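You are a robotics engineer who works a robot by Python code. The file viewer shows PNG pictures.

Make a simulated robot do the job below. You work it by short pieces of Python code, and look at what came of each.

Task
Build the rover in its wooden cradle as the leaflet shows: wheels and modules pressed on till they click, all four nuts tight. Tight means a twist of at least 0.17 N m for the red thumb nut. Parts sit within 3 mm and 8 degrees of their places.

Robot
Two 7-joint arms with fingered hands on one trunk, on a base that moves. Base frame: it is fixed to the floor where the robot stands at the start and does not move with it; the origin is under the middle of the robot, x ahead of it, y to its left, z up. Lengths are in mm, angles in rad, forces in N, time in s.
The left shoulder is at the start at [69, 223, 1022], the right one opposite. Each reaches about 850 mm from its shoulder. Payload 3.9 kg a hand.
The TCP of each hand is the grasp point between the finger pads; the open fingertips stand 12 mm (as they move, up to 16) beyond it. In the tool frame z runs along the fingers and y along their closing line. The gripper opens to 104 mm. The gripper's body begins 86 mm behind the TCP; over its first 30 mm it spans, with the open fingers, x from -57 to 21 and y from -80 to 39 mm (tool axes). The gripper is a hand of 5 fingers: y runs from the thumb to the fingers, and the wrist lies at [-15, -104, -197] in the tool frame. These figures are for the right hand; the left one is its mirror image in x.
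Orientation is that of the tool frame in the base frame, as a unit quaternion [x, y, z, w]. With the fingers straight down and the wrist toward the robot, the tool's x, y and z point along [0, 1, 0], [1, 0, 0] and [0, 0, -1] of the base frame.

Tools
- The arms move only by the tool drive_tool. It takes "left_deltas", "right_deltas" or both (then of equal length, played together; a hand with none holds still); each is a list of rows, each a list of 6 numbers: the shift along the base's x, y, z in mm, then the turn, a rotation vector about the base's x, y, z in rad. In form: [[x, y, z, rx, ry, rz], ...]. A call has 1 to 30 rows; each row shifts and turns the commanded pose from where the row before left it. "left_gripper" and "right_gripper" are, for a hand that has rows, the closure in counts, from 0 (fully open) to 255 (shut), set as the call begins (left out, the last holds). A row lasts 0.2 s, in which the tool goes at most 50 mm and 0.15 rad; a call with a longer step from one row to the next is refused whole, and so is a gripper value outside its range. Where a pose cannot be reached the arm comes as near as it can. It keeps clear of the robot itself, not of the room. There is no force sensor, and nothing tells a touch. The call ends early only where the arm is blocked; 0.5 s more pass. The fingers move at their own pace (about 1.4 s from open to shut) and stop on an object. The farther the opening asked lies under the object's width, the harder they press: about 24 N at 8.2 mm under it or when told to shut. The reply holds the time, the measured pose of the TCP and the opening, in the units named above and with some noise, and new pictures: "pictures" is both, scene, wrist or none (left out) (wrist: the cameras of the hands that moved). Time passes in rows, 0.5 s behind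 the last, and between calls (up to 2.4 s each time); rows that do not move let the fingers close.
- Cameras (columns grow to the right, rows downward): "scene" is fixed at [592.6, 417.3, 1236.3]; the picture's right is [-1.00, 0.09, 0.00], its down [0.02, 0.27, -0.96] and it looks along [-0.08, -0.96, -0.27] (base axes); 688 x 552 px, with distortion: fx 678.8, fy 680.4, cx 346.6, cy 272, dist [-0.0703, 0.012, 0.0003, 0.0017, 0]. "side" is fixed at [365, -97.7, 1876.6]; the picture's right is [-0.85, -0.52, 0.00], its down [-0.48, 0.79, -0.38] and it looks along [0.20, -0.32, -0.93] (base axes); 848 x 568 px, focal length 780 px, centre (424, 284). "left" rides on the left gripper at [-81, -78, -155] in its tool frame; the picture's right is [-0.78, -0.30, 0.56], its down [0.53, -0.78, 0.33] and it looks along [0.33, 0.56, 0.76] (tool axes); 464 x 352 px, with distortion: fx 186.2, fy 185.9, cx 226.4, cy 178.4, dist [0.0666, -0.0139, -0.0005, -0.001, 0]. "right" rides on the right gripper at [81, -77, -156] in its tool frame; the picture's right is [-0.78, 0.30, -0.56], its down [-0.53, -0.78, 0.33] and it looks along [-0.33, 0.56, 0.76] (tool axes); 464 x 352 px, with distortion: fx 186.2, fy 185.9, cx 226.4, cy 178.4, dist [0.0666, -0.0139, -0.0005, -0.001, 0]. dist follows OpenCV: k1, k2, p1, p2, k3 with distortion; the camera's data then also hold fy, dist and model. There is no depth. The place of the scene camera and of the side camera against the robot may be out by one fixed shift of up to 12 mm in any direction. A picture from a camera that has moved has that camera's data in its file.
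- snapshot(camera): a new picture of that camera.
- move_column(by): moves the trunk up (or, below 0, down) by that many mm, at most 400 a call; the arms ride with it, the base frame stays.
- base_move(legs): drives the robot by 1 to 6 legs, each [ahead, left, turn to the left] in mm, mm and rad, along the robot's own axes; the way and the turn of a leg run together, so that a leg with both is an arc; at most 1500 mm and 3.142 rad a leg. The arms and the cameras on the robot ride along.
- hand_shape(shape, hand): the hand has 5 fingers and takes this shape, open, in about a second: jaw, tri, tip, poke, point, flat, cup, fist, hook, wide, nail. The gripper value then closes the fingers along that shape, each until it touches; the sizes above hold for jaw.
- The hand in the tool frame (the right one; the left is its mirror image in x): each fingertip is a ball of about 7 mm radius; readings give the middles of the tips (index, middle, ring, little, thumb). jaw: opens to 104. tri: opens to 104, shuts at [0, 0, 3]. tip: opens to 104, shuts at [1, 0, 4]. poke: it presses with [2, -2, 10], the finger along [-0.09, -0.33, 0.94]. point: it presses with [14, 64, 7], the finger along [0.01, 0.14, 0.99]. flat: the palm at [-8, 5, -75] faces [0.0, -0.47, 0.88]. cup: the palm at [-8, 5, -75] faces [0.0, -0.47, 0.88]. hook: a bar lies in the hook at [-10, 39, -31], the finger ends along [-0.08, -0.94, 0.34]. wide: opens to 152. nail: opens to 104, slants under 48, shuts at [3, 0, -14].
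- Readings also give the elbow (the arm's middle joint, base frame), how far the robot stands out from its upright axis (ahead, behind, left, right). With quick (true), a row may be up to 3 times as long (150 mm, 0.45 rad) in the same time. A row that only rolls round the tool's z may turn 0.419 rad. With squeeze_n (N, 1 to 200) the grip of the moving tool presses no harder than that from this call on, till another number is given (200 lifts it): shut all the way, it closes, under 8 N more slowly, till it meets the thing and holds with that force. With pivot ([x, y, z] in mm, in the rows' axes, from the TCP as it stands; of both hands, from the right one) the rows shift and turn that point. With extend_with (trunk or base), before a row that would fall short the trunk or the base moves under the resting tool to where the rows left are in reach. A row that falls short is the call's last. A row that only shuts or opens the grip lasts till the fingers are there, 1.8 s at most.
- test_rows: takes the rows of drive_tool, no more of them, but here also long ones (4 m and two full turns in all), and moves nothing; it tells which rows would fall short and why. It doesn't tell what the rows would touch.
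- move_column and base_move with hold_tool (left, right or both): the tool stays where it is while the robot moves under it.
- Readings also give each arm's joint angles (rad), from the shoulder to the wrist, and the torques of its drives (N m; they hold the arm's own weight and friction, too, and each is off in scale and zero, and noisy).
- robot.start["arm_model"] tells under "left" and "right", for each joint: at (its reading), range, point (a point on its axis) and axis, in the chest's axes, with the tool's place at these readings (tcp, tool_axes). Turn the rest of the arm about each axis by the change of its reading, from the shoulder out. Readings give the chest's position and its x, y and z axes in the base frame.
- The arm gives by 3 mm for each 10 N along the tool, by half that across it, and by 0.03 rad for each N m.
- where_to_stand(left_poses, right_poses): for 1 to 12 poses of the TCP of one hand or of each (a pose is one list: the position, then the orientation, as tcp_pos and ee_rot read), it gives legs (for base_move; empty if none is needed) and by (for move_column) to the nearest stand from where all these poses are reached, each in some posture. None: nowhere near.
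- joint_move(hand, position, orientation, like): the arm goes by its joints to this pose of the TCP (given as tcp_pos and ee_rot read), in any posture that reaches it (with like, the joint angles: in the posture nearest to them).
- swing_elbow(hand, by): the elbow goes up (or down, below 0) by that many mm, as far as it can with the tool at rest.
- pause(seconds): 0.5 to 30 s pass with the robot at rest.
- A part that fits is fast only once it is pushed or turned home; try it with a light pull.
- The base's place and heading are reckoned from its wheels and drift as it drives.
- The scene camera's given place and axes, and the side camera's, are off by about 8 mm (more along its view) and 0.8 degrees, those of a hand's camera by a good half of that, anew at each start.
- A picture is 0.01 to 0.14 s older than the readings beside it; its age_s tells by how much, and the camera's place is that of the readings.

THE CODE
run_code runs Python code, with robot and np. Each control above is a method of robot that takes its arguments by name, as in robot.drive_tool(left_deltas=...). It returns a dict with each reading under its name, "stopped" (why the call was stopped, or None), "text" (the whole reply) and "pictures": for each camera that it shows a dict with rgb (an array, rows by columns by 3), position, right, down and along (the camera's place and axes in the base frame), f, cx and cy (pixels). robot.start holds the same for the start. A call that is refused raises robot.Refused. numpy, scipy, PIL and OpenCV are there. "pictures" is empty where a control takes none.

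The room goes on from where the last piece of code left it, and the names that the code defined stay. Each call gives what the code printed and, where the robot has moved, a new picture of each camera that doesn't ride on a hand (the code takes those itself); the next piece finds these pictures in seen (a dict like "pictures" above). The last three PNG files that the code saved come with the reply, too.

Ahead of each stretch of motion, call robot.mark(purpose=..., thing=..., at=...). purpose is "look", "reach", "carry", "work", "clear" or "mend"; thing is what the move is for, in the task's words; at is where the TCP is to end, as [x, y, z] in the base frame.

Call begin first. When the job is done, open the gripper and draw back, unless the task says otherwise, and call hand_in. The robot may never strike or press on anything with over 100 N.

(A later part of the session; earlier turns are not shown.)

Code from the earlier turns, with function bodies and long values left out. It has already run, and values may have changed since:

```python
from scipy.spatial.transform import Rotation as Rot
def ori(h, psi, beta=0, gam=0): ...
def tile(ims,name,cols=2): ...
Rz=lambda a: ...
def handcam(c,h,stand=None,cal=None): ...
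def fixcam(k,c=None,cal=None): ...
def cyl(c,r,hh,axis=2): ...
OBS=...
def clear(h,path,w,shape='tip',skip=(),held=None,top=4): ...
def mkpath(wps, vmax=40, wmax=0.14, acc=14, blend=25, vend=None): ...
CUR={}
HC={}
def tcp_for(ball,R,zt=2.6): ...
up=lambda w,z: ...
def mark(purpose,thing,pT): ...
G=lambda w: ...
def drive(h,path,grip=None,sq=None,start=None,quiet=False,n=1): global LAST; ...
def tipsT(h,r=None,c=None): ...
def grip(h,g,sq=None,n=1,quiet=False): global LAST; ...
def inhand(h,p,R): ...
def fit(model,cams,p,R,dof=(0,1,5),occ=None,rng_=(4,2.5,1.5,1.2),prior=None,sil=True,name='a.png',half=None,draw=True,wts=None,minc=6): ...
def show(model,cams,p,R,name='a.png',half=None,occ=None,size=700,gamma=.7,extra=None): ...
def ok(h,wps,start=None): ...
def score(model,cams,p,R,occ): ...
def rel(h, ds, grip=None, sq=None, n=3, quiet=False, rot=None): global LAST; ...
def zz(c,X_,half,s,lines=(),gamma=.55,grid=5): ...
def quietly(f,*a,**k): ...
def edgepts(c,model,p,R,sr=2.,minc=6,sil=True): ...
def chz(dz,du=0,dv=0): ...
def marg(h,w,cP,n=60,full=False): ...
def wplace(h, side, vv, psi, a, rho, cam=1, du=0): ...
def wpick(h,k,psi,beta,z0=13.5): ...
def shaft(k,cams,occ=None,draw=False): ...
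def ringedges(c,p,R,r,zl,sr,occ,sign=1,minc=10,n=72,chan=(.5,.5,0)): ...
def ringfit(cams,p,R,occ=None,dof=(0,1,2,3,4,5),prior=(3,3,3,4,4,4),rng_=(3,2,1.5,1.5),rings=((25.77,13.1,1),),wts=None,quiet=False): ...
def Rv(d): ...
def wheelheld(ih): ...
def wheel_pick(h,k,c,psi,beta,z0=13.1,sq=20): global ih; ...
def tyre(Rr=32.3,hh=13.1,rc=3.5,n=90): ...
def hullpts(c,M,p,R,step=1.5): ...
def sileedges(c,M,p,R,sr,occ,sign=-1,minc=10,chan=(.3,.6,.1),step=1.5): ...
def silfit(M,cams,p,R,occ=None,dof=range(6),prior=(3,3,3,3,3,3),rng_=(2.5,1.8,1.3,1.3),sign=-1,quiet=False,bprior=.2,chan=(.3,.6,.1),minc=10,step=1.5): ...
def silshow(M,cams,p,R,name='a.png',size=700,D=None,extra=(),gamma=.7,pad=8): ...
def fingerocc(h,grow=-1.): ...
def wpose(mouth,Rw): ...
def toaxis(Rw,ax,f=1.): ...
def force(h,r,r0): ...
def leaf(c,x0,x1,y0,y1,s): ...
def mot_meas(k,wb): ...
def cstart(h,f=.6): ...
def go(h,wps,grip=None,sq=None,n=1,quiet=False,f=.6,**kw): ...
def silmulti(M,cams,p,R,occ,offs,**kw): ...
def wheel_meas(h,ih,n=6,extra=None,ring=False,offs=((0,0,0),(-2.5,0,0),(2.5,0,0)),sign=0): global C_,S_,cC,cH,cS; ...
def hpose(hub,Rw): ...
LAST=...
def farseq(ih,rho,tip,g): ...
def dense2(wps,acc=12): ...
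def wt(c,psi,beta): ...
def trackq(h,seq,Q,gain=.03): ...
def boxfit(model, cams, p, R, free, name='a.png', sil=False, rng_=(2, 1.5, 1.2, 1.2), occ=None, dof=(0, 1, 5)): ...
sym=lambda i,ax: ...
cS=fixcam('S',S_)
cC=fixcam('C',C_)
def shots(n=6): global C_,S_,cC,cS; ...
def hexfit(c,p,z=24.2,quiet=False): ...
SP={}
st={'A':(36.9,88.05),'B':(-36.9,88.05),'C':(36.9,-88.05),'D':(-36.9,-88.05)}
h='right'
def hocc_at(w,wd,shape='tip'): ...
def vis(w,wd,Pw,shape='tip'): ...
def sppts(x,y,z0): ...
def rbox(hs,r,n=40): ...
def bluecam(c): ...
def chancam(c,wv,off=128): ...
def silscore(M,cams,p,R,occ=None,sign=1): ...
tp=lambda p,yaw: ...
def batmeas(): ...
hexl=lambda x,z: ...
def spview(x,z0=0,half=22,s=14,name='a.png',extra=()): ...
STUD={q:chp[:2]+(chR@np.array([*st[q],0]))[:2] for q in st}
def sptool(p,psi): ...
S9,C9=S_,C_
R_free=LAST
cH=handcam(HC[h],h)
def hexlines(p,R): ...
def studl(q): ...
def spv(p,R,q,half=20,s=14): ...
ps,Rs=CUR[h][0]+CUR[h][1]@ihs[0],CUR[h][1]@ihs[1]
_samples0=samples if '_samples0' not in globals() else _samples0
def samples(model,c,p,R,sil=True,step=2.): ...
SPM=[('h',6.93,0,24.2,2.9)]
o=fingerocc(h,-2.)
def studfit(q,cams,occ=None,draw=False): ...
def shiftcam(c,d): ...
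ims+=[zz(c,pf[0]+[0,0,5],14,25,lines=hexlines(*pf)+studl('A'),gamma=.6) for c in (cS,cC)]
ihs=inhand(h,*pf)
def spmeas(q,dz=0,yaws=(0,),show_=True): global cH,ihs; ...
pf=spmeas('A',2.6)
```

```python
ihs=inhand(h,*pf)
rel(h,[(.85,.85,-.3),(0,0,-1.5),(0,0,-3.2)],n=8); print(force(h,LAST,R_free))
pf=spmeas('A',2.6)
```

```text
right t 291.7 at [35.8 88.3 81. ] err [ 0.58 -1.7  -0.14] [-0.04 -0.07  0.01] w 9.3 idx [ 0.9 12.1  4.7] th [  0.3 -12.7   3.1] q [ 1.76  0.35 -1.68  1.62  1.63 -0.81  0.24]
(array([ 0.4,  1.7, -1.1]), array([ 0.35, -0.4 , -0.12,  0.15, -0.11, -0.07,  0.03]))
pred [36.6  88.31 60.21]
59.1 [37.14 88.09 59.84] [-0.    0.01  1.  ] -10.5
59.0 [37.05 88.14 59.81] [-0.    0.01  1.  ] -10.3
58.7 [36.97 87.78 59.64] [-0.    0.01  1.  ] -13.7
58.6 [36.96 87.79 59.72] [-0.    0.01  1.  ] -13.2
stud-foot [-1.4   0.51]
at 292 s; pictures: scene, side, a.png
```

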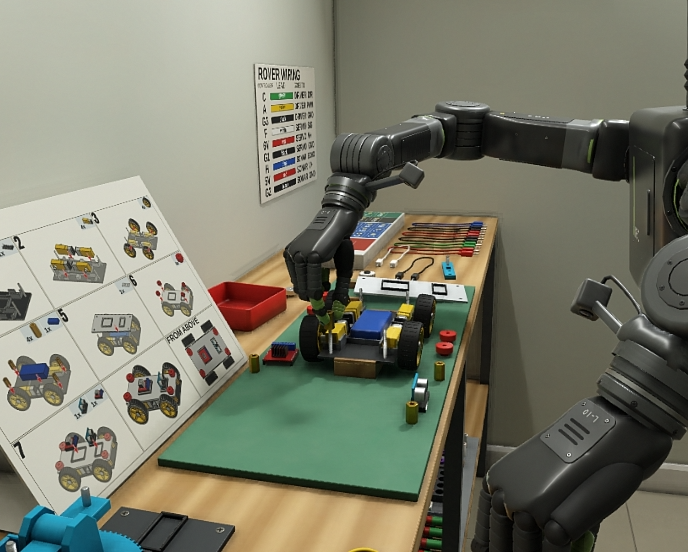

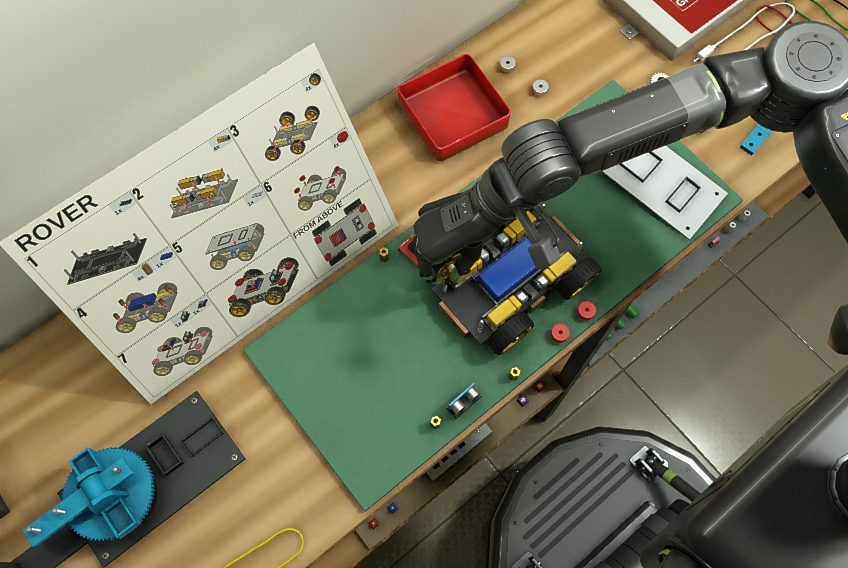

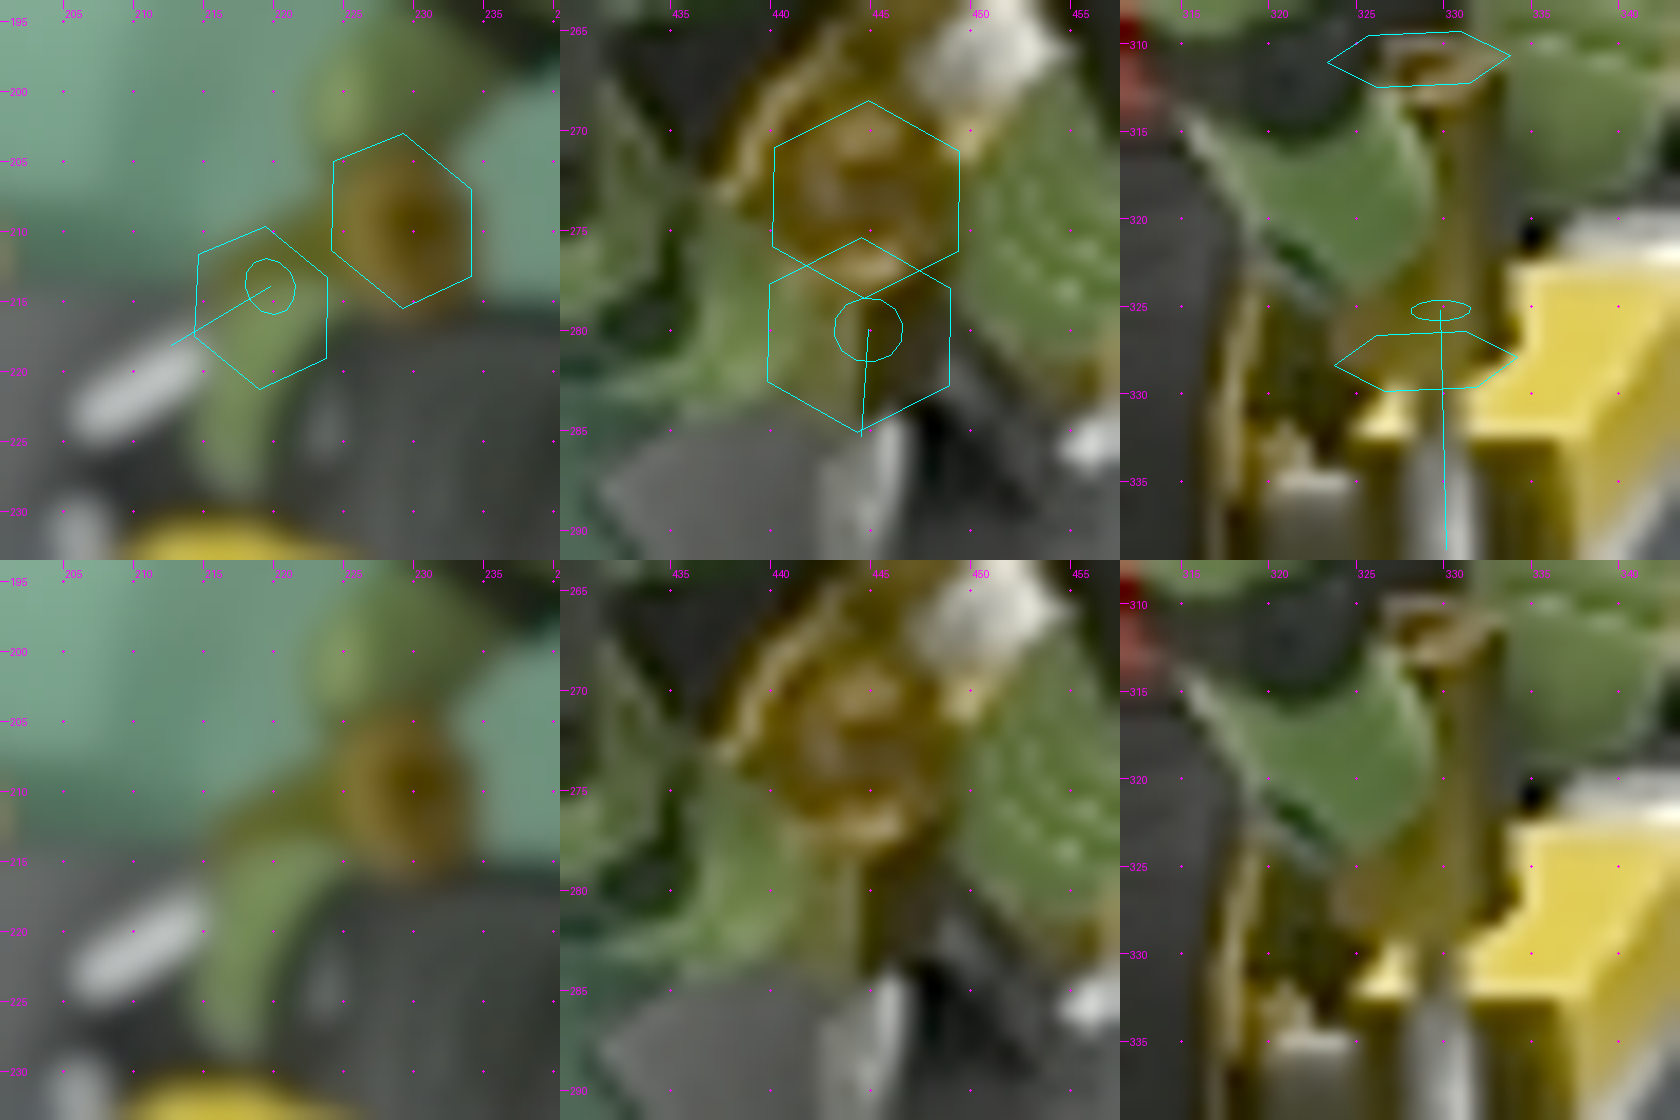

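```python
rel(h,[(-.4,.1,-7),(0,0,-9),(0,0,-6.3)],n=1); print(force(h,LAST,R_free))
OBS['sp2']=cyl((*STUD['A'],37.1),6.9,12.1); k='sp1'
w0=CUR[h]
wg=tcp_for([SP[k][0],SP[k][1],18.5],ori(h,SP[k][2],0),3.3)
seq=[up(w0,30),(np.array([75,104,104.]),ori(h,58,-3)),up(wg,58),up(wg,17)]
path=[w0,w0]+mkpath([w0]+seq,blend=16)
c_=clear(h,path[2:],26,skip=('mat','table')); o_=ok(h,path+[wg]); print(o_,c_)
if o_ and c_[0][0]>3:
    mark('reach','spacer',wg[0])
    drive(h,path,grip=G(26),start=cstart(h,1.),n=6)
    shots(); cH=handcam(HC[h],h); print(tipsT(h))
    tile([zz(cH,np.array([*SP[k][:2],24]),30,12,lines=[hexl(SP[k],24.2),hexl(SP[k],0)]),zz(cS,np.array([*SP[k][:2],24]),30,12,lines=[hexl(SP[k],24.2)]),zz(cC,np.array([36,88,40]),36,10),zz(cS,np.array([36,88,40]),30,12)],'a.png')
    print(hexfit(cH,SP[k]),hexfit(cS,SP[k]))
```

```text
right t 292.8 at [33.4 89.3 58.7] err [-1.47 -0.79 -0.14] [-0.    0.01  0.08] w 9.5 idx [ 0.9 12.1  4.7] th [  0.3 -12.7   3.1] q [ 1.75  0.35 -1.72  1.63  1.6  -0.77  0.26]
(array([-0.2, -0.3,  0.3]), array([ 0.21,  0.04, -0.2 ,  0.66, -0.15,  0.03,  0.01]))
True [(10.2, 'sp1', 'tip', 7), (10.8, 'studA', 'tip', 0), (13.5, 'Mfl', 'tip', 0), (14.2, 'drvh', 'tip', 7)]
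right t 295.4 at [134.  115.7  38.8] err [-1.31 -1.23 -0.03] [0.15 0.11 0.03] w 25.2 idx [ 0.2 19.9  4.5] th [  0.  -20.9   3.4] q [ 1.72  0.12 -1.76  1.2   1.57 -0.79  0.21]
[[145.77 131.75  34.29]
 [121.48  98.97  35.35]]
[134.33 117.09  54.36  12.26   5.2    0.6 ] 27144
[135.05 116.78  53.63  11.93   5.77   0.36] 34957
[134.33 117.09  54.36  12.26   5.2    0.6 ] [135.05 116.78  53.63  11.93   5.77   0.36]
at 295 s; pictures: scene, side, a.png
```

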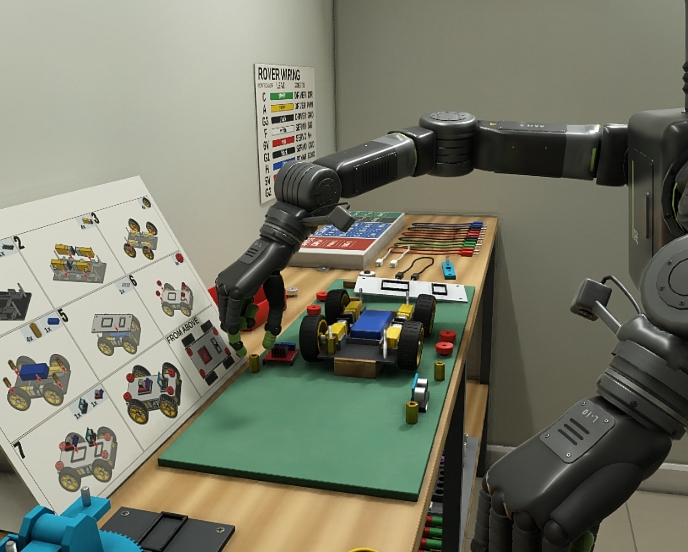

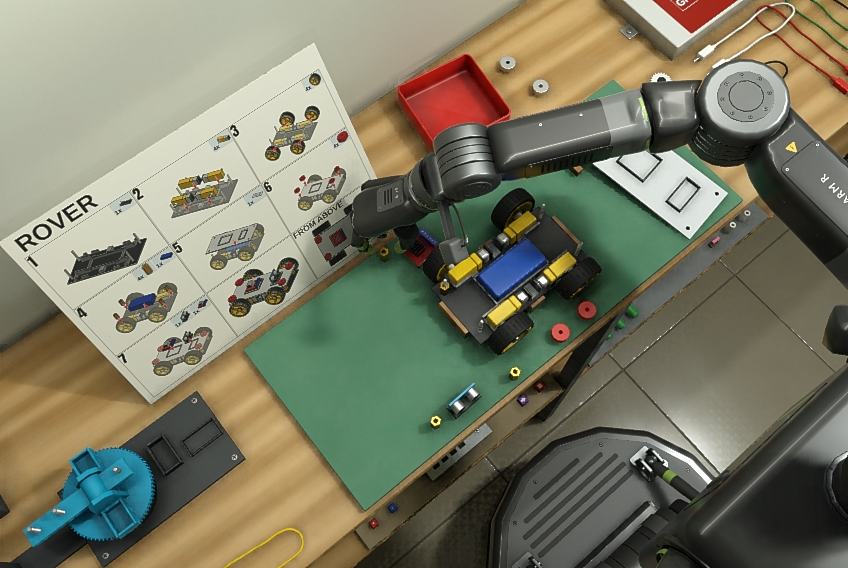

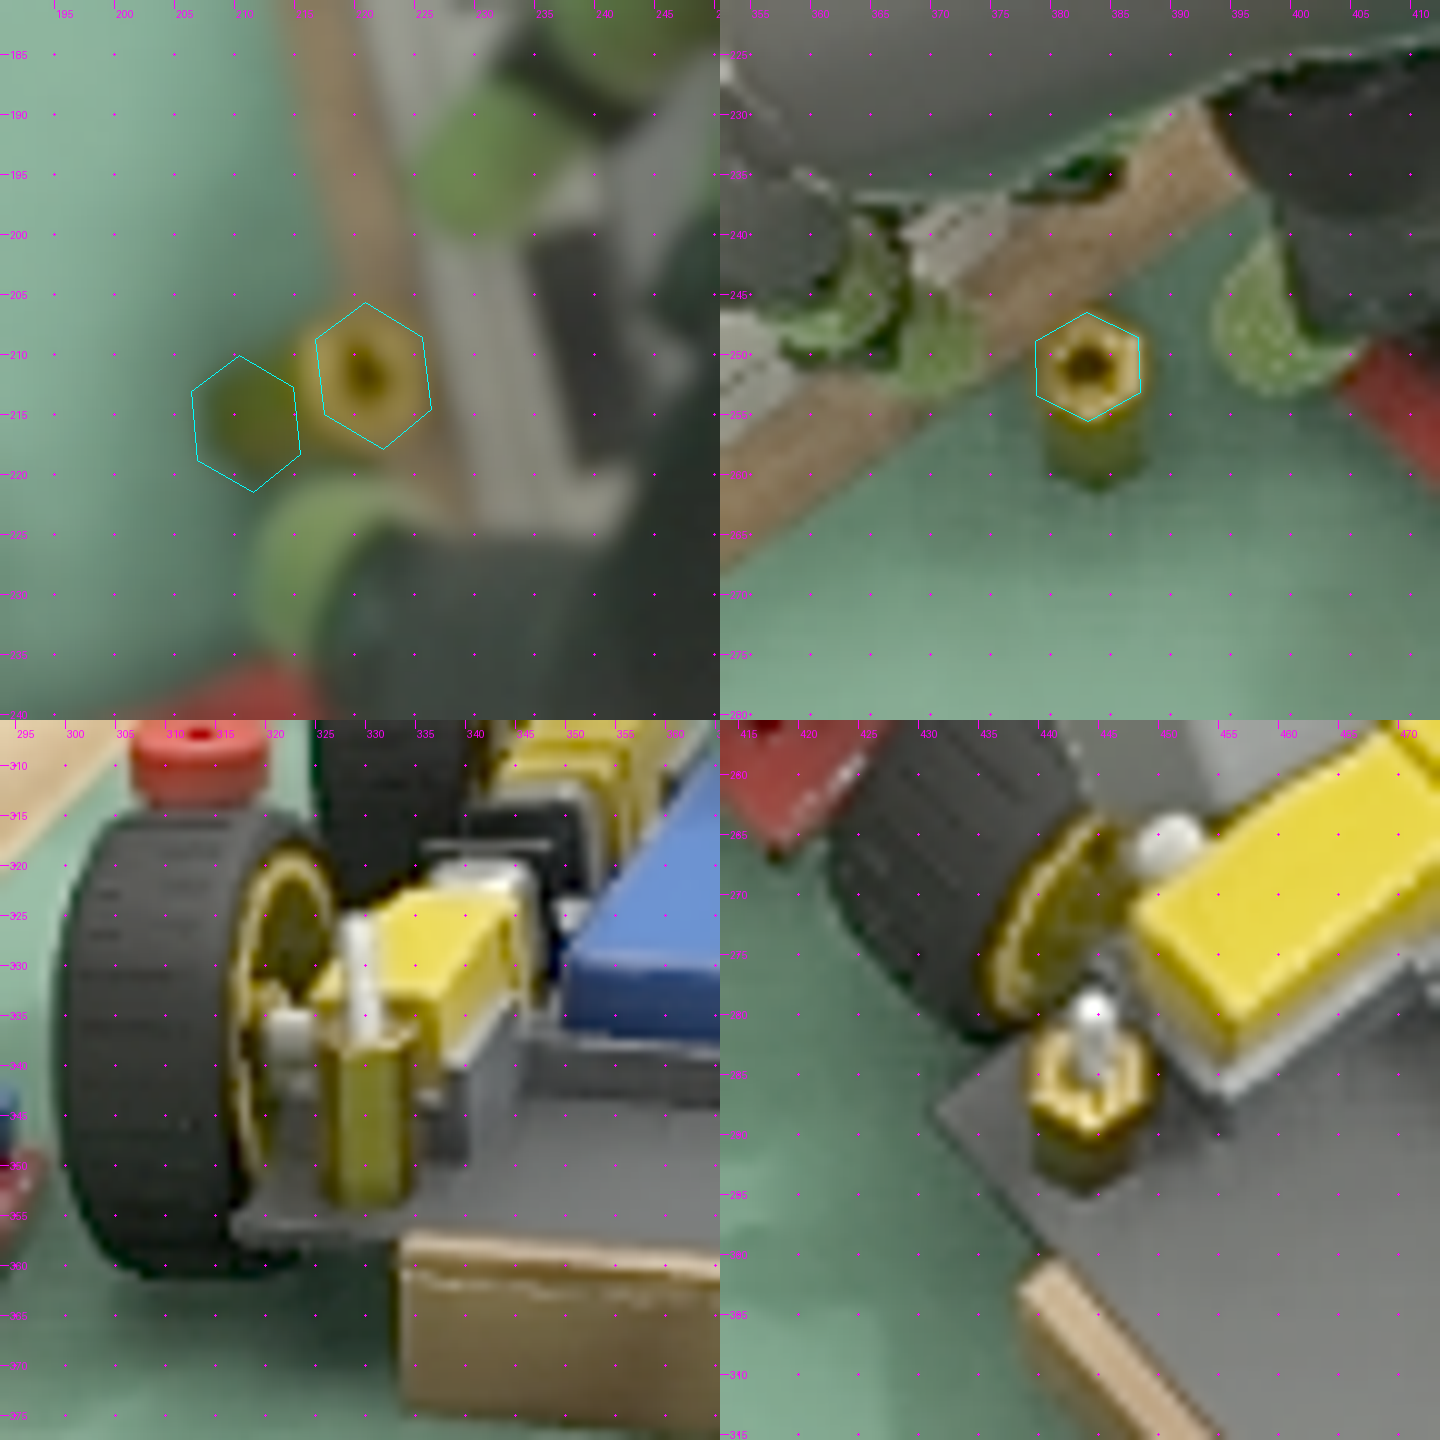

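```python
rel(h,[(1.0,1.1,-8),(0,0,-5),(0,0,-3)],quiet=True); print(tipsT(h))
grip(h,255,sq=6,n=6); print(tipsT(h))
shots(); cH=handcam(HC[h],h); spview(SP[k],half=20,s=14,name='b.png')
pf=fit(SPM,[cS,cC],(135.1,116.8,0),Rz(np.radians(53.5)),dof=range(6),occ=fingerocc(h,-2),rng_=(1.3,1,1),sil=False,prior=(2,2,.5,3,3,6),draw=False)
ihs=inhand(h,*pf); print(ihs[0])
w0=CUR[h]; q='C'
seq=[sptool((133,114,40),54),sptool((100,70,84),60),sptool((48,-50,84),72),sptool((*STUD[q],79),75),sptool((*STUD[q],66.5),75)]
path=mkpath([w0]+seq,vmax=38,blend=18)
held=np.c_[ihs[0]+np.array([[0,0,z] for z in (5,12,19)])@ihs[1].T,np.full(3,7.)]
print(len(path),ok(h,path+[sptool((*STUD[q],36),75)]),clear(h,path[:-1],12,skip=('mat','table',k),held=held))
```

```text
[[148.73 132.75  19.26]
 [124.41  99.99  20.24]]
right t 298.1 at [136.8 116.9  23.9] err [ 0.53 -1.14  1.14] [ 0.23  0.03 -0.01] w 6.6 idx [ 1.  11.3  5.3] th [ -0.1 -12.8   2.8] q [ 1.69  0.1  -1.76  1.18  1.56 -0.77  0.2 ]
[[142.82 126.54  18.68]
 [129.25 106.59  21.11]]
fit [135.63 117.12   0.07] shift [0.53 0.32 0.07] rot [-0.93 -1.72 -2.42] n [73, 59] med 0.45
[ 1.05 -0.61 23.88]
11 True [(7.6, 'studC', 'held', 9), (15.4, 'Wfr', 'held', 7), (17.0, 'drvh', 'tip', 0), (17.1, 'drv', 'held', 0)]
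at 298 s; pictures: scene, side, b.png
```

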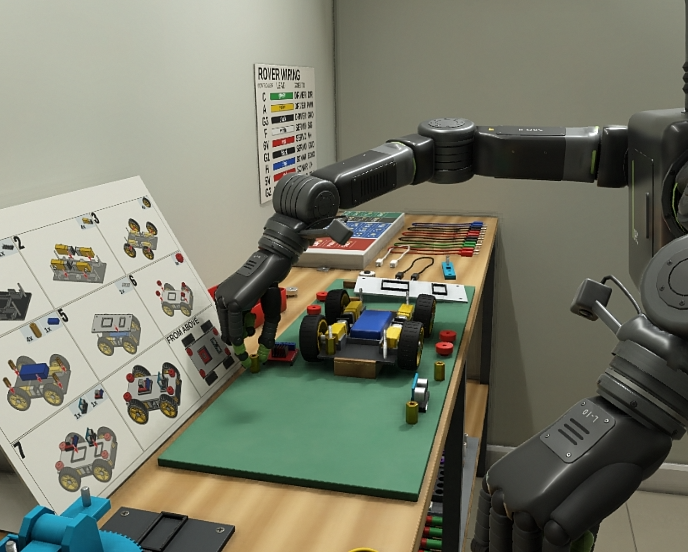

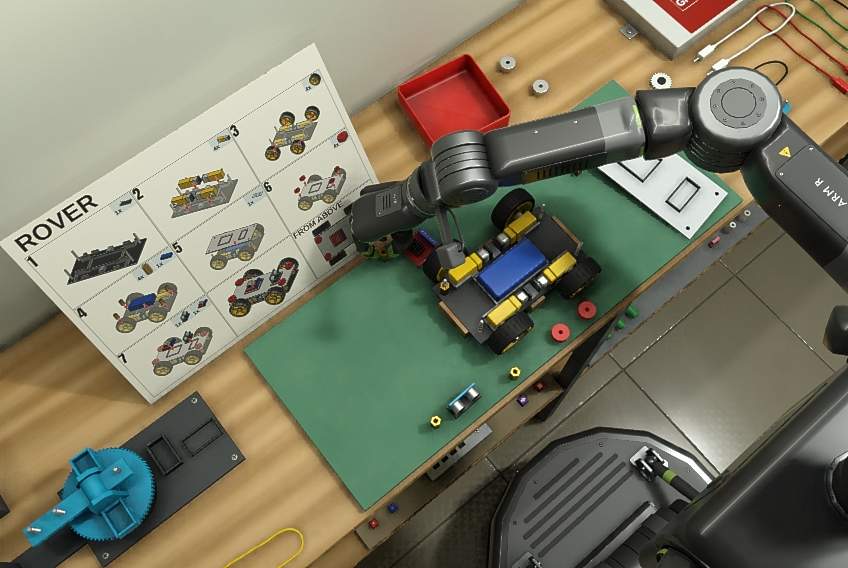

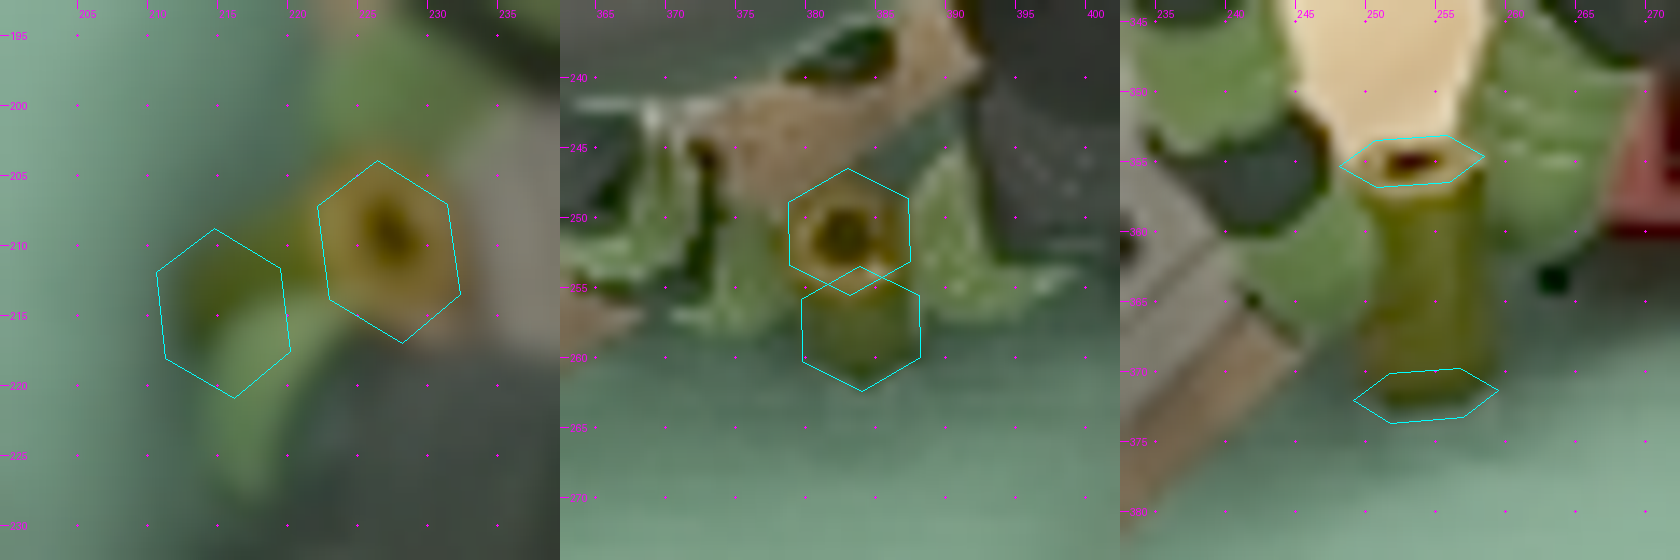

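```python
seq[-1]=sptool((*STUD[q],66.3),75)
mark('carry','spacer',sptool((*STUD[q],36),75)[0])
drive(h,mkpath([w0]+seq,vmax=38,blend=18),start=cstart(h),n=8); R_free=LAST
spmeas.off=np.zeros(3)
pf=spmeas(q,1.5,yaws=(0,-10,10))
```

```text
right t 300.7 at [ 37.2 -88.6  89.5] err [-0.78 -1.29 -0.72] [-0.17  0.13  0.04] w 6.7 idx [ 1.  11.3  5.3] th [  1.5 -12.2   2.2] q [ 1.74  0.79 -1.6   1.77  1.87 -0.98 -0.39]
pred [ 35.89 -88.86  65.58]
70.7 [ 36.12 -89.    67.56] [0.01 0.05 1.  ] 83.7
70.4 [ 36.3  -88.85  67.39] [-0.    0.04  1.  ] 83.3
70.4 [ 36.3  -89.14  67.54] [0.   0.05 1.  ] 83.6
70.4 [ 36.05 -88.76  67.61] [0.01 0.03 1.  ] 80.7
stud-foot [0.6  1.51]
at 301 s; pictures: scene, side, a.png
```

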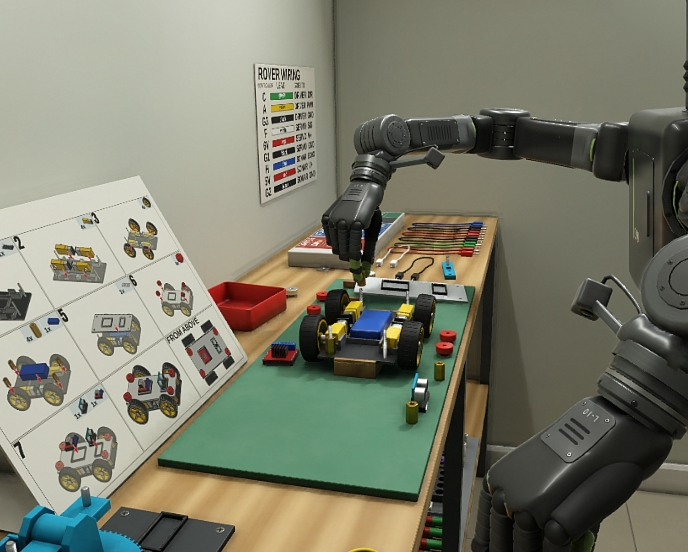

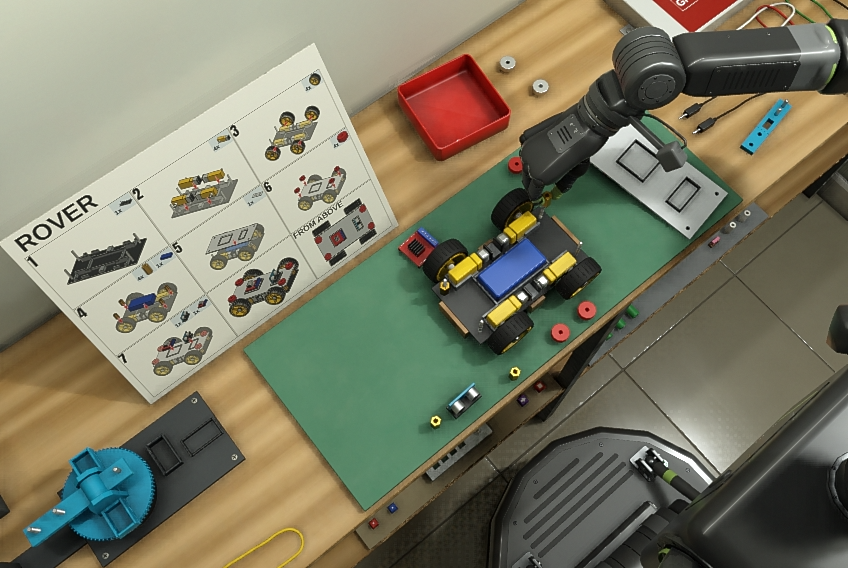

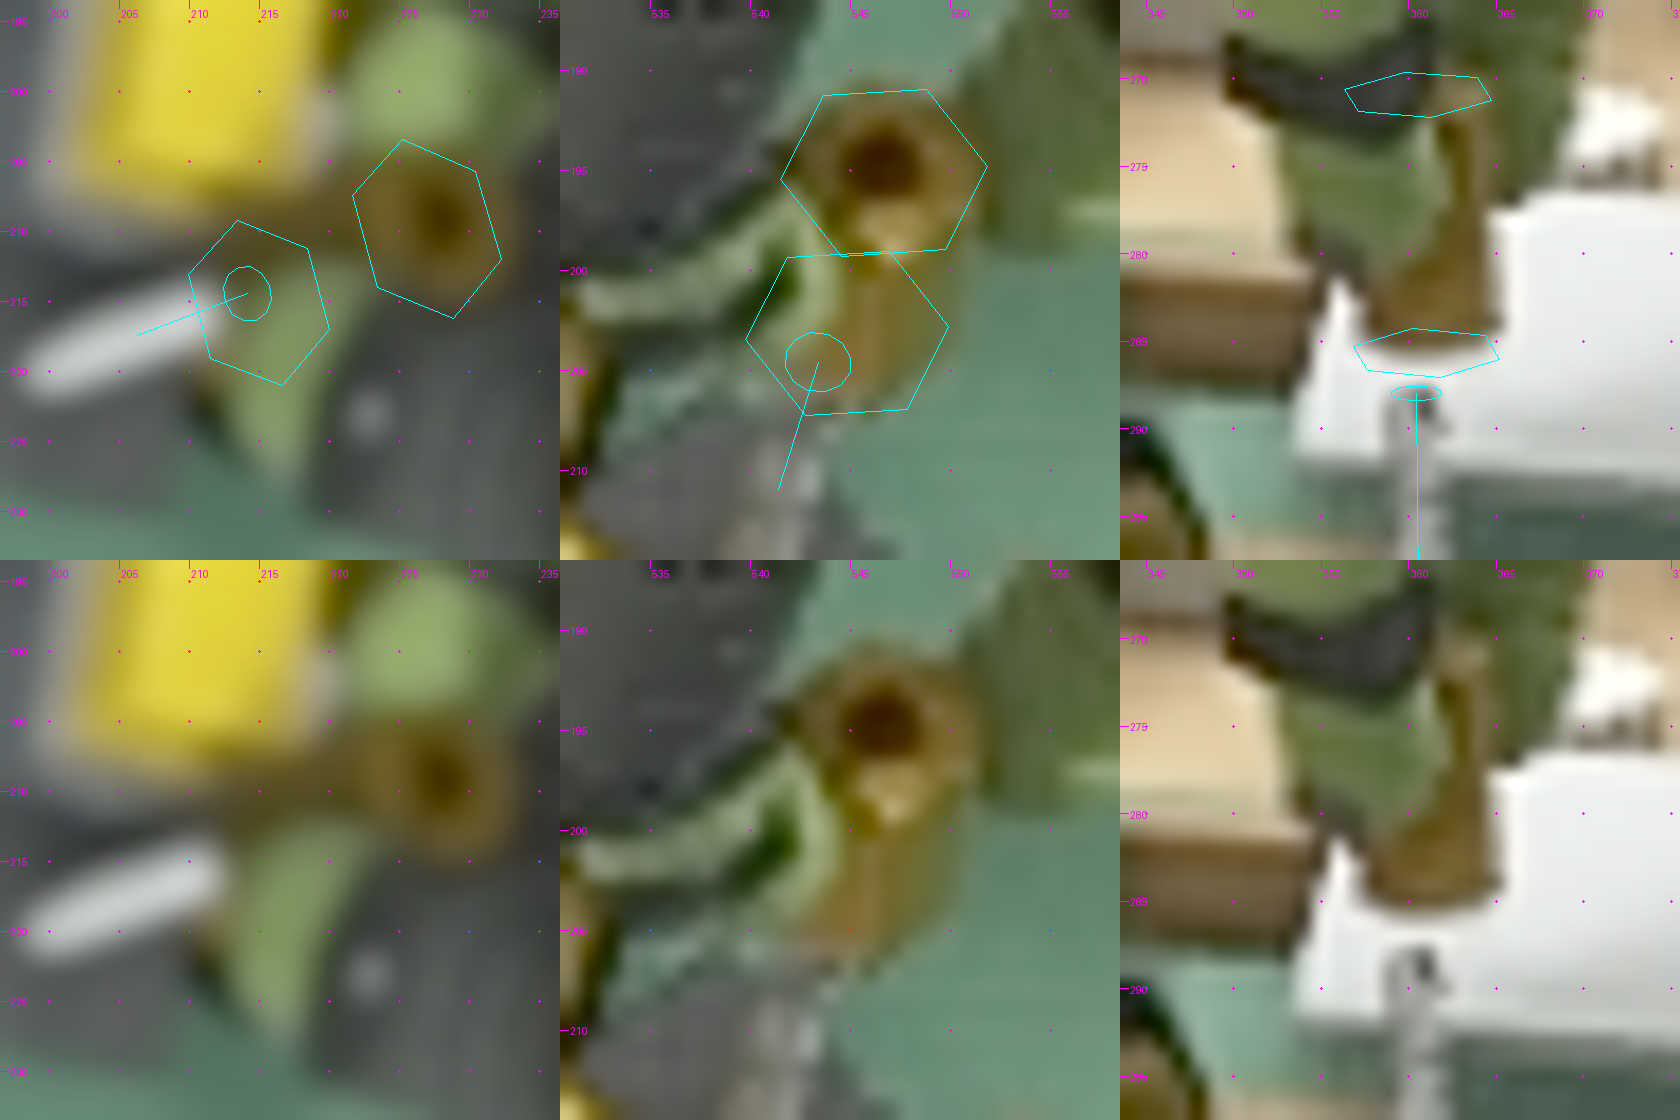

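```python
ihs=inhand(h,pf[0]+[-.1,-.5,1.],pf[1])
rel(h,[(.3,.9,-1.5,2.5,0,0),(0,0,-1.5)],n=8)
pf=spmeas(q,2.)
```

```text
right t 301.3 at [ 37.1 -86.4  86.9] err [-1.16  0.   -0.23] [-0.03 -0.14  0.04] w 6.7 idx [ 1.  11.3  5.3] th [  1.5 -12.2   2.2] q [ 1.71  0.81 -1.58  1.77  1.89 -0.95 -0.42]
pred [ 36.04 -86.34  66.02]
70.1 [ 35.79 -87.39  65.81] [0.   0.02 1.  ] 83.1
70.1 [ 35.47 -86.86  66.95] [0.01 0.03 1.  ] 84.2
69.0 [ 35.38 -86.59  67.18] [0.01 0.02 1.  ] 83.5
68.6 [ 35.36 -86.46  67.3 ] [0.01 0.01 1.  ] 82.9
stud-foot [ 0.93 -0.11]
at 301 s; pictures: scene, side, a.png
```

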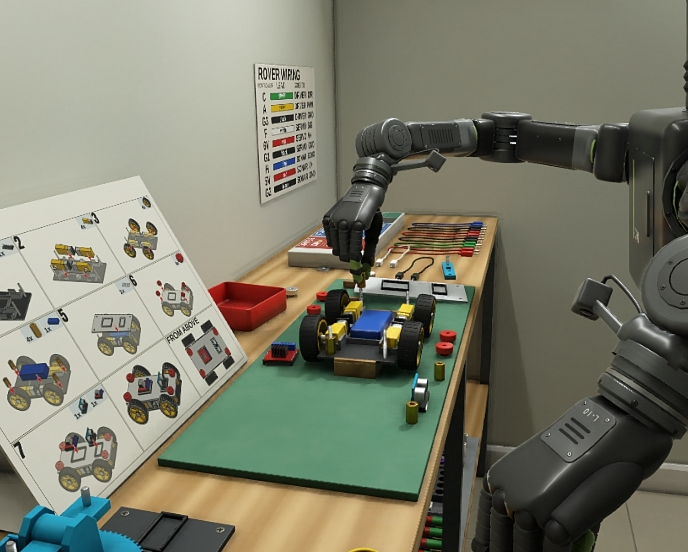

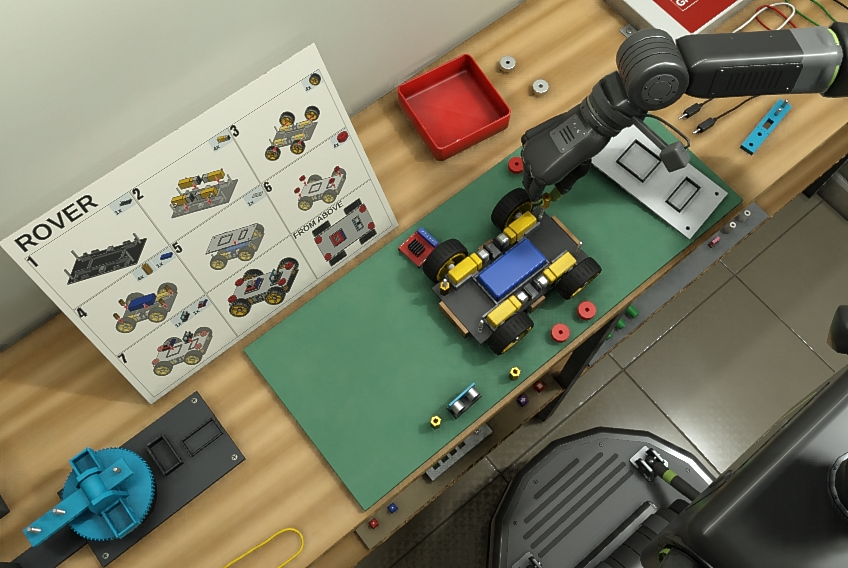

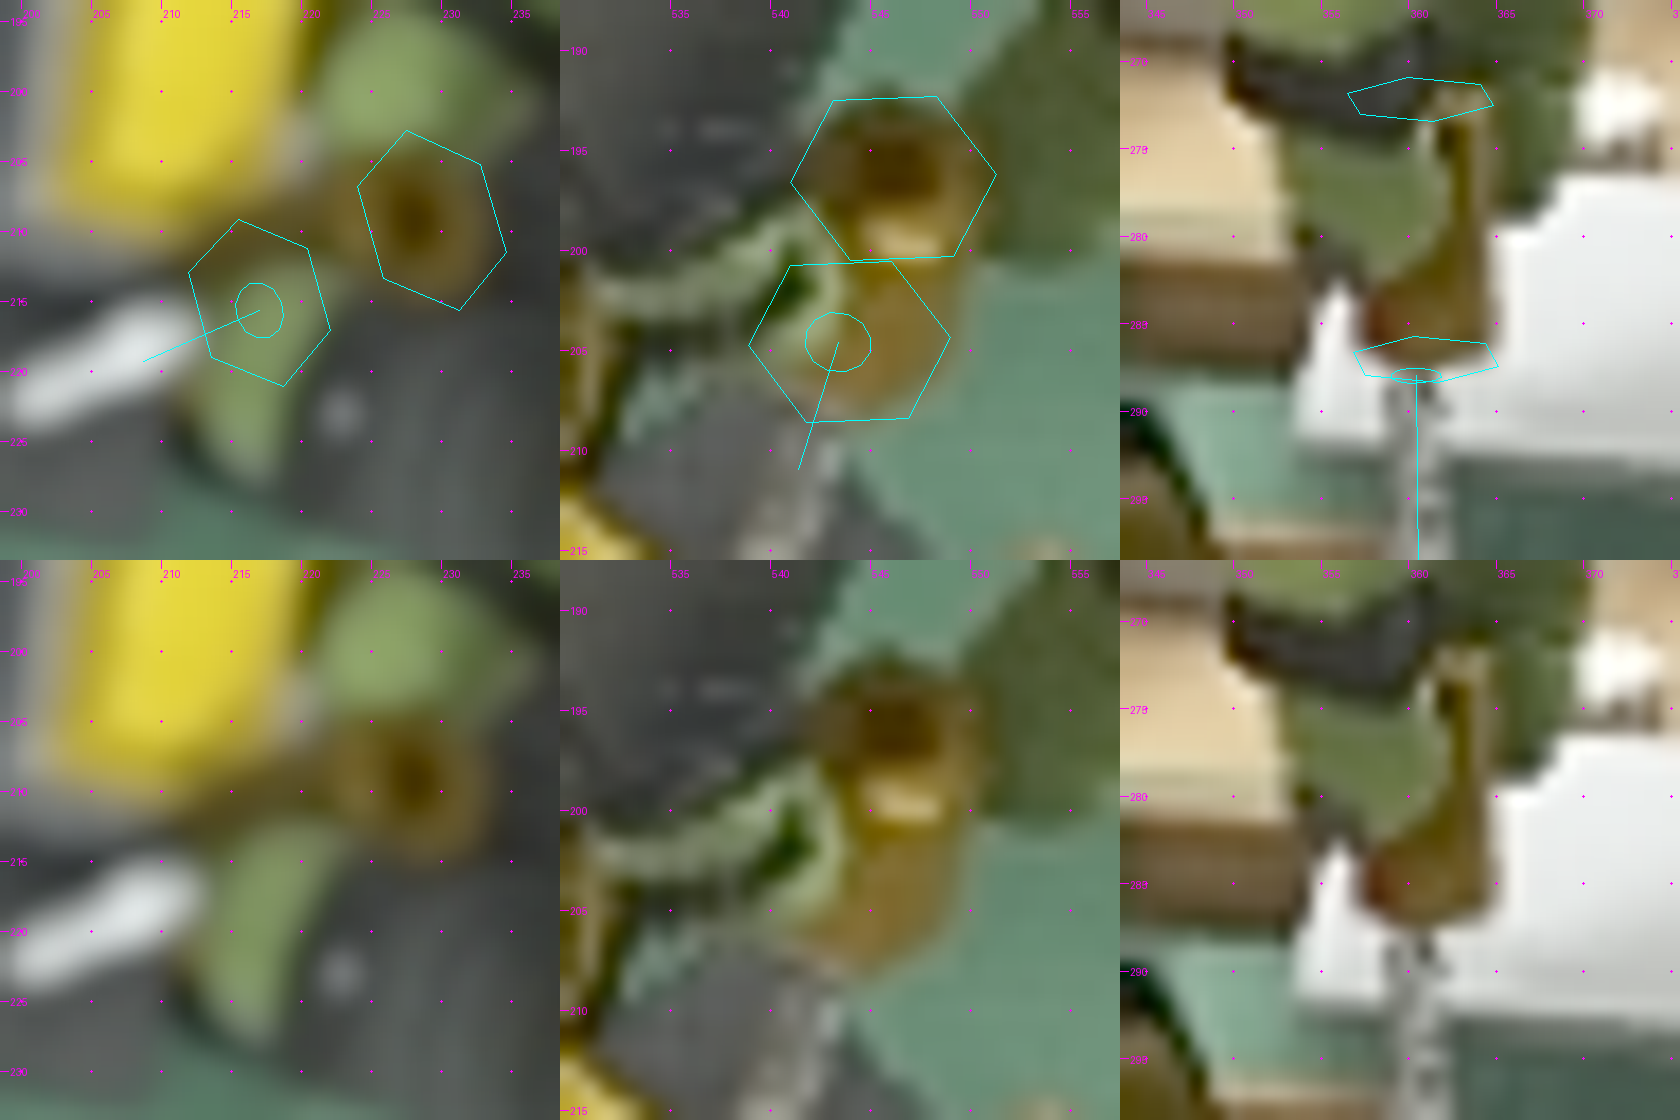

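```python
ihs=inhand(h,np.array([35.7,-87.7,66.5]),pf[1])
rel(h,[(.6,.3,-.8),(0,0,-2),(0,0,-3.5)],n=8); print(force(h,LAST,R_free))
pf=spmeas(q,2.)
```

```text
right t 302.2 at [ 39.2 -86.5  81.7] err [ 0.41 -0.45  0.82] [-0.14 -0.12 -0.06] w 6.7 idx [ 1.  11.3  5.3] th [  1.5 -12.2   2.2] q [ 1.7   0.8  -1.59  1.77  1.88 -0.94 -0.42]
(array([ 0.3,  1. , -1.1]), array([-0.51,  0.24,  0.43, -0.25,  0.09,  0.02, -0.06]))
pred [ 37.86 -87.88  61.25]
62.6 [ 37.24 -86.27  61.57] [-0.01  0.07  1.  ] 85.0
57.6 [ 37.51 -87.83  60.56] [0.1  0.04 0.99] 83.7
56.4 [ 37.59 -88.4   60.55] [0.07 0.03 1.  ] 94.9
56.1 [ 37.63 -88.39  60.57] [0.06 0.03 1.  ] 93.8
stud-foot [-0.52 -1.22]
at 302 s; pictures: scene, side, a.png
```

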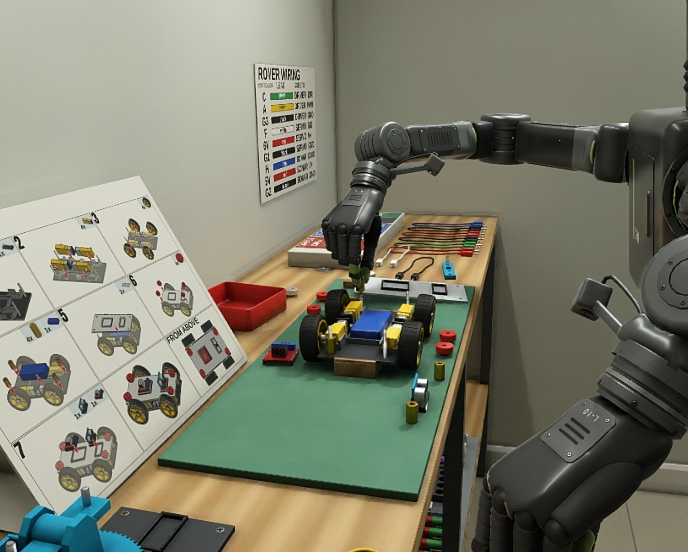

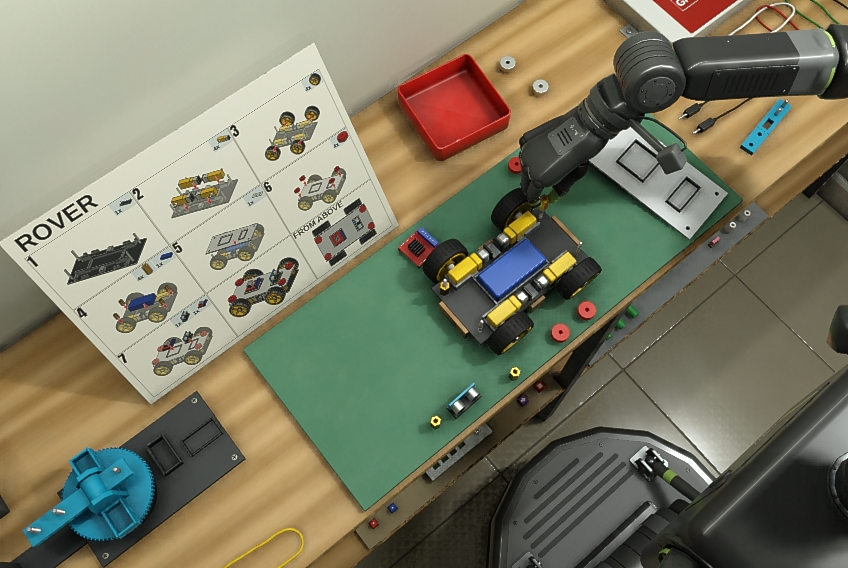

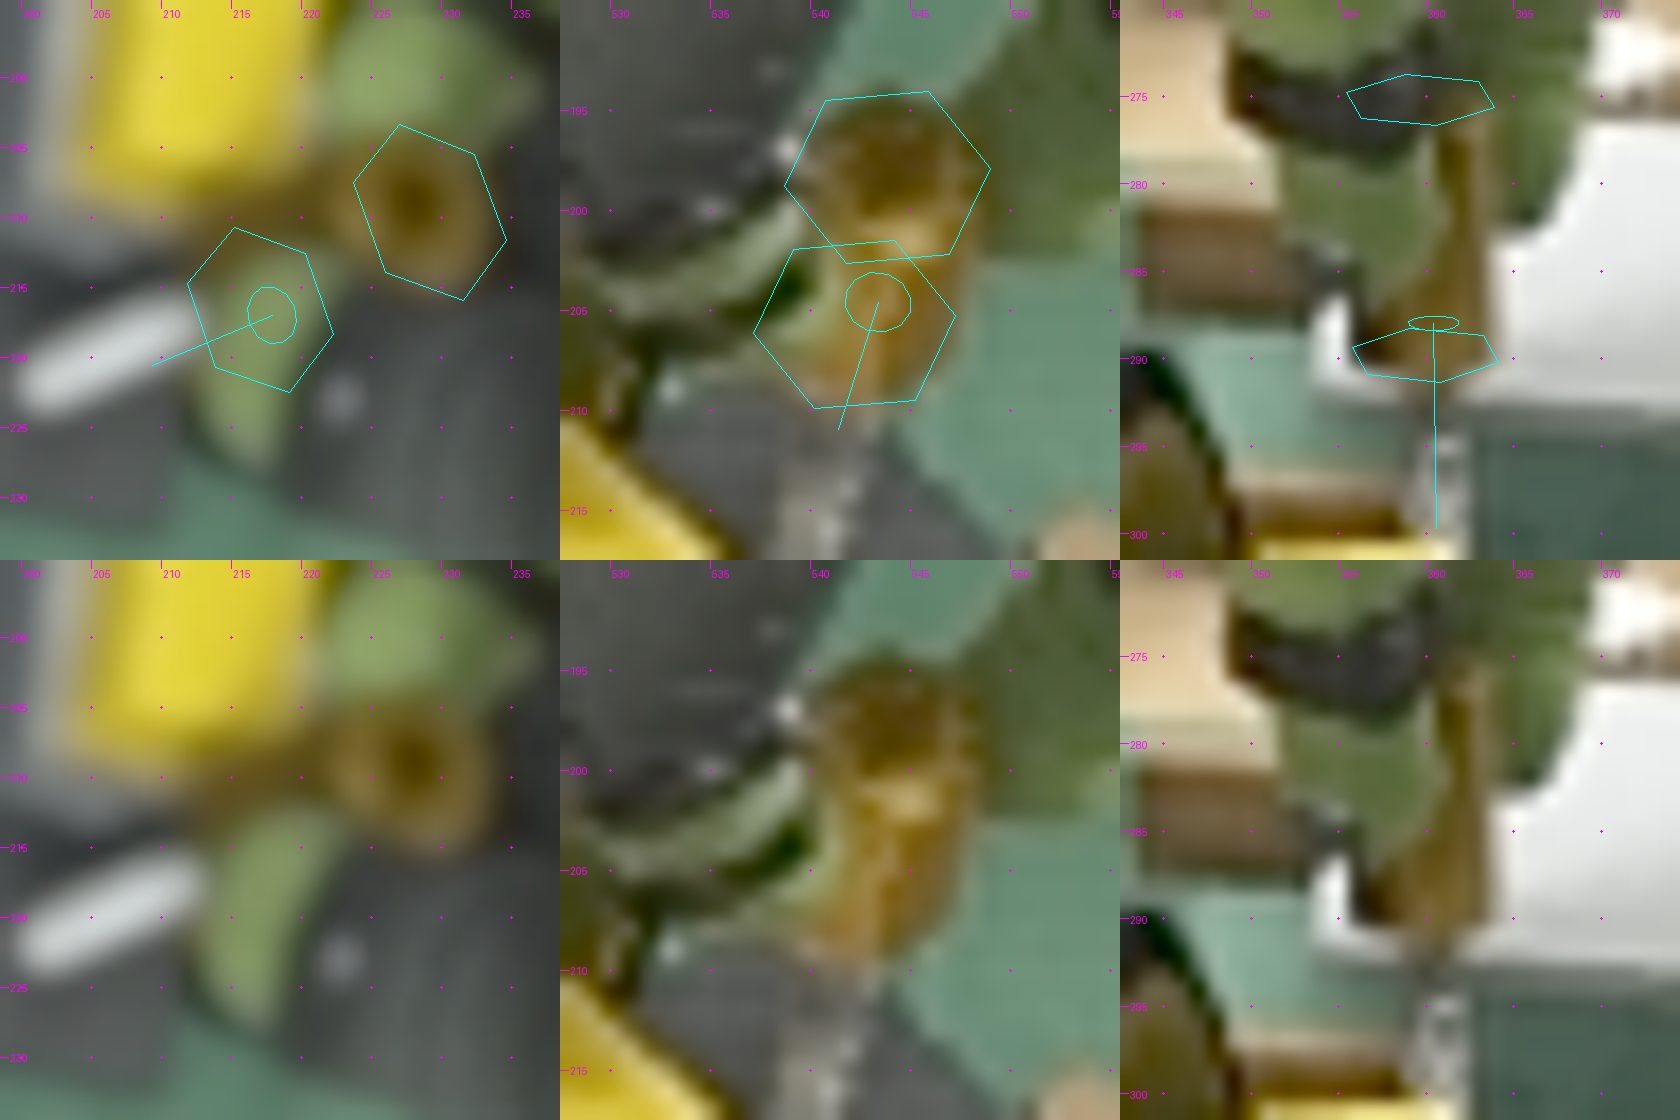

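```python
rel(h,[(-.3,-.2,-7),(0,0,-10),(0,0,-6.3)],n=1); print(force(h,LAST,R_free))
OBS['sp1']=cyl((*STUD['C'],37.1),6.9,12.1); k='sp3'
w0=CUR[h]; print(OBS['son'])
wg=tcp_for([SP[k][0],SP[k][1],18.5],ori(h,SP[k][2],0),3.3)
seq=[up(w0,34),(np.array([15,-35,108.]),ori(h,70,0)),(np.array([-70,160,100.]),ori(h,46,0)),up(wg,56),up(wg,17)]
path=[w0,w0]+mkpath([w0]+seq,blend=20,vmax=45,wmax=.14)
c_=clear(h,path[2:],23,skip=('mat','table')); o_=ok(h,path+[wg]); print(len(path),o_,c_,clear(h,[wg],23,skip=('mat','table',k)),trackq(h,[w0]+seq+[wg],LAST['right_joint angles'])[1].min(0).round(2))
if o_ and c_[0][0]>3:
    mark('reach','spacer',wg[0])
    drive(h,path,grip=G(23),start=cstart(h,1.),n=6)
    shots(); cH=handcam(HC[h],h); print(tipsT(h))
    tile([zz(cH,np.array([*SP[k][:2],24]),30,12,lines=[hexl(SP[k],24.2),hexl(SP[k],0)]),zz(cS,np.array([*SP[k][:2],24]),30,12,lines=[hexl(SP[k],24.2)]),zz(cC,np.array([36,-88,40]),24,15),zz(cS,np.array([36,-88,40]),24,15)],'a.png')
    print(hexfit(cH,SP[k]),hexfit(cS,SP[k]))
```

```text
right t 303.2 at [ 38.  -88.2  57.8] err [-0.5  -1.91  0.18] [-0.06 -0.11  0.05] w 6.5 idx [ 1.  11.3  5.3] th [  0.8 -11.4   3.1] q [ 1.66  0.81 -1.62  1.77  1.85 -0.89 -0.44]
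(array([ 0.1,  0.3, -1.1]), array([-0.85,  0.9 ,  0.47,  0.1 ,  0.15,  0.15, -0.09]))
('b', array([-97., 163.,  14.]), array([11., 24., 14.]), array([[1., 0., 0.],
       [0., 1., 0.],
       [0., 0., 1.]]))
15 True [(4.7, 'Wfr', 'tip', 0), (7.3, 'son', 'tip', 12), (8.6, 'studC', 'tip', 0), (9.2, 'sp3', 'tip', 12)] [(2.9, 'son', 'tip', 0), (84.1, 'chassis', 'curl', 0), (85.0, 'Wnl', 'curl', 0), (87.6, 'studB', 'curl', 0)] [1.24 0.29 0.9  0.55 1.   0.66 1.64]
right t 306.6 at [-92.4 211.5  40.4] err [2.12 0.66 1.57] [-0.12  0.06  0.28] w 23.7 idx [ 0.7 18.8  4.7] th [ -0.1 -19.1   2.9] q [ 1.66 -0.11 -1.64  1.79  0.93 -1.31  1.35]
[[ -78.2   223.86   35.63]
 [-107.18  199.43   37.51]]
[-94.3  210.78  23.    12.9    2.69   1.46] 7534
[-94.97 211.73  48.46  10.22   5.62   0.49] 25817
[-94.3  210.78  23.    12.9    2.69   1.46] [-94.97 211.73  48.46  10.22   5.62   0.49]
at 307 s; pictures: scene, side, a.png
```

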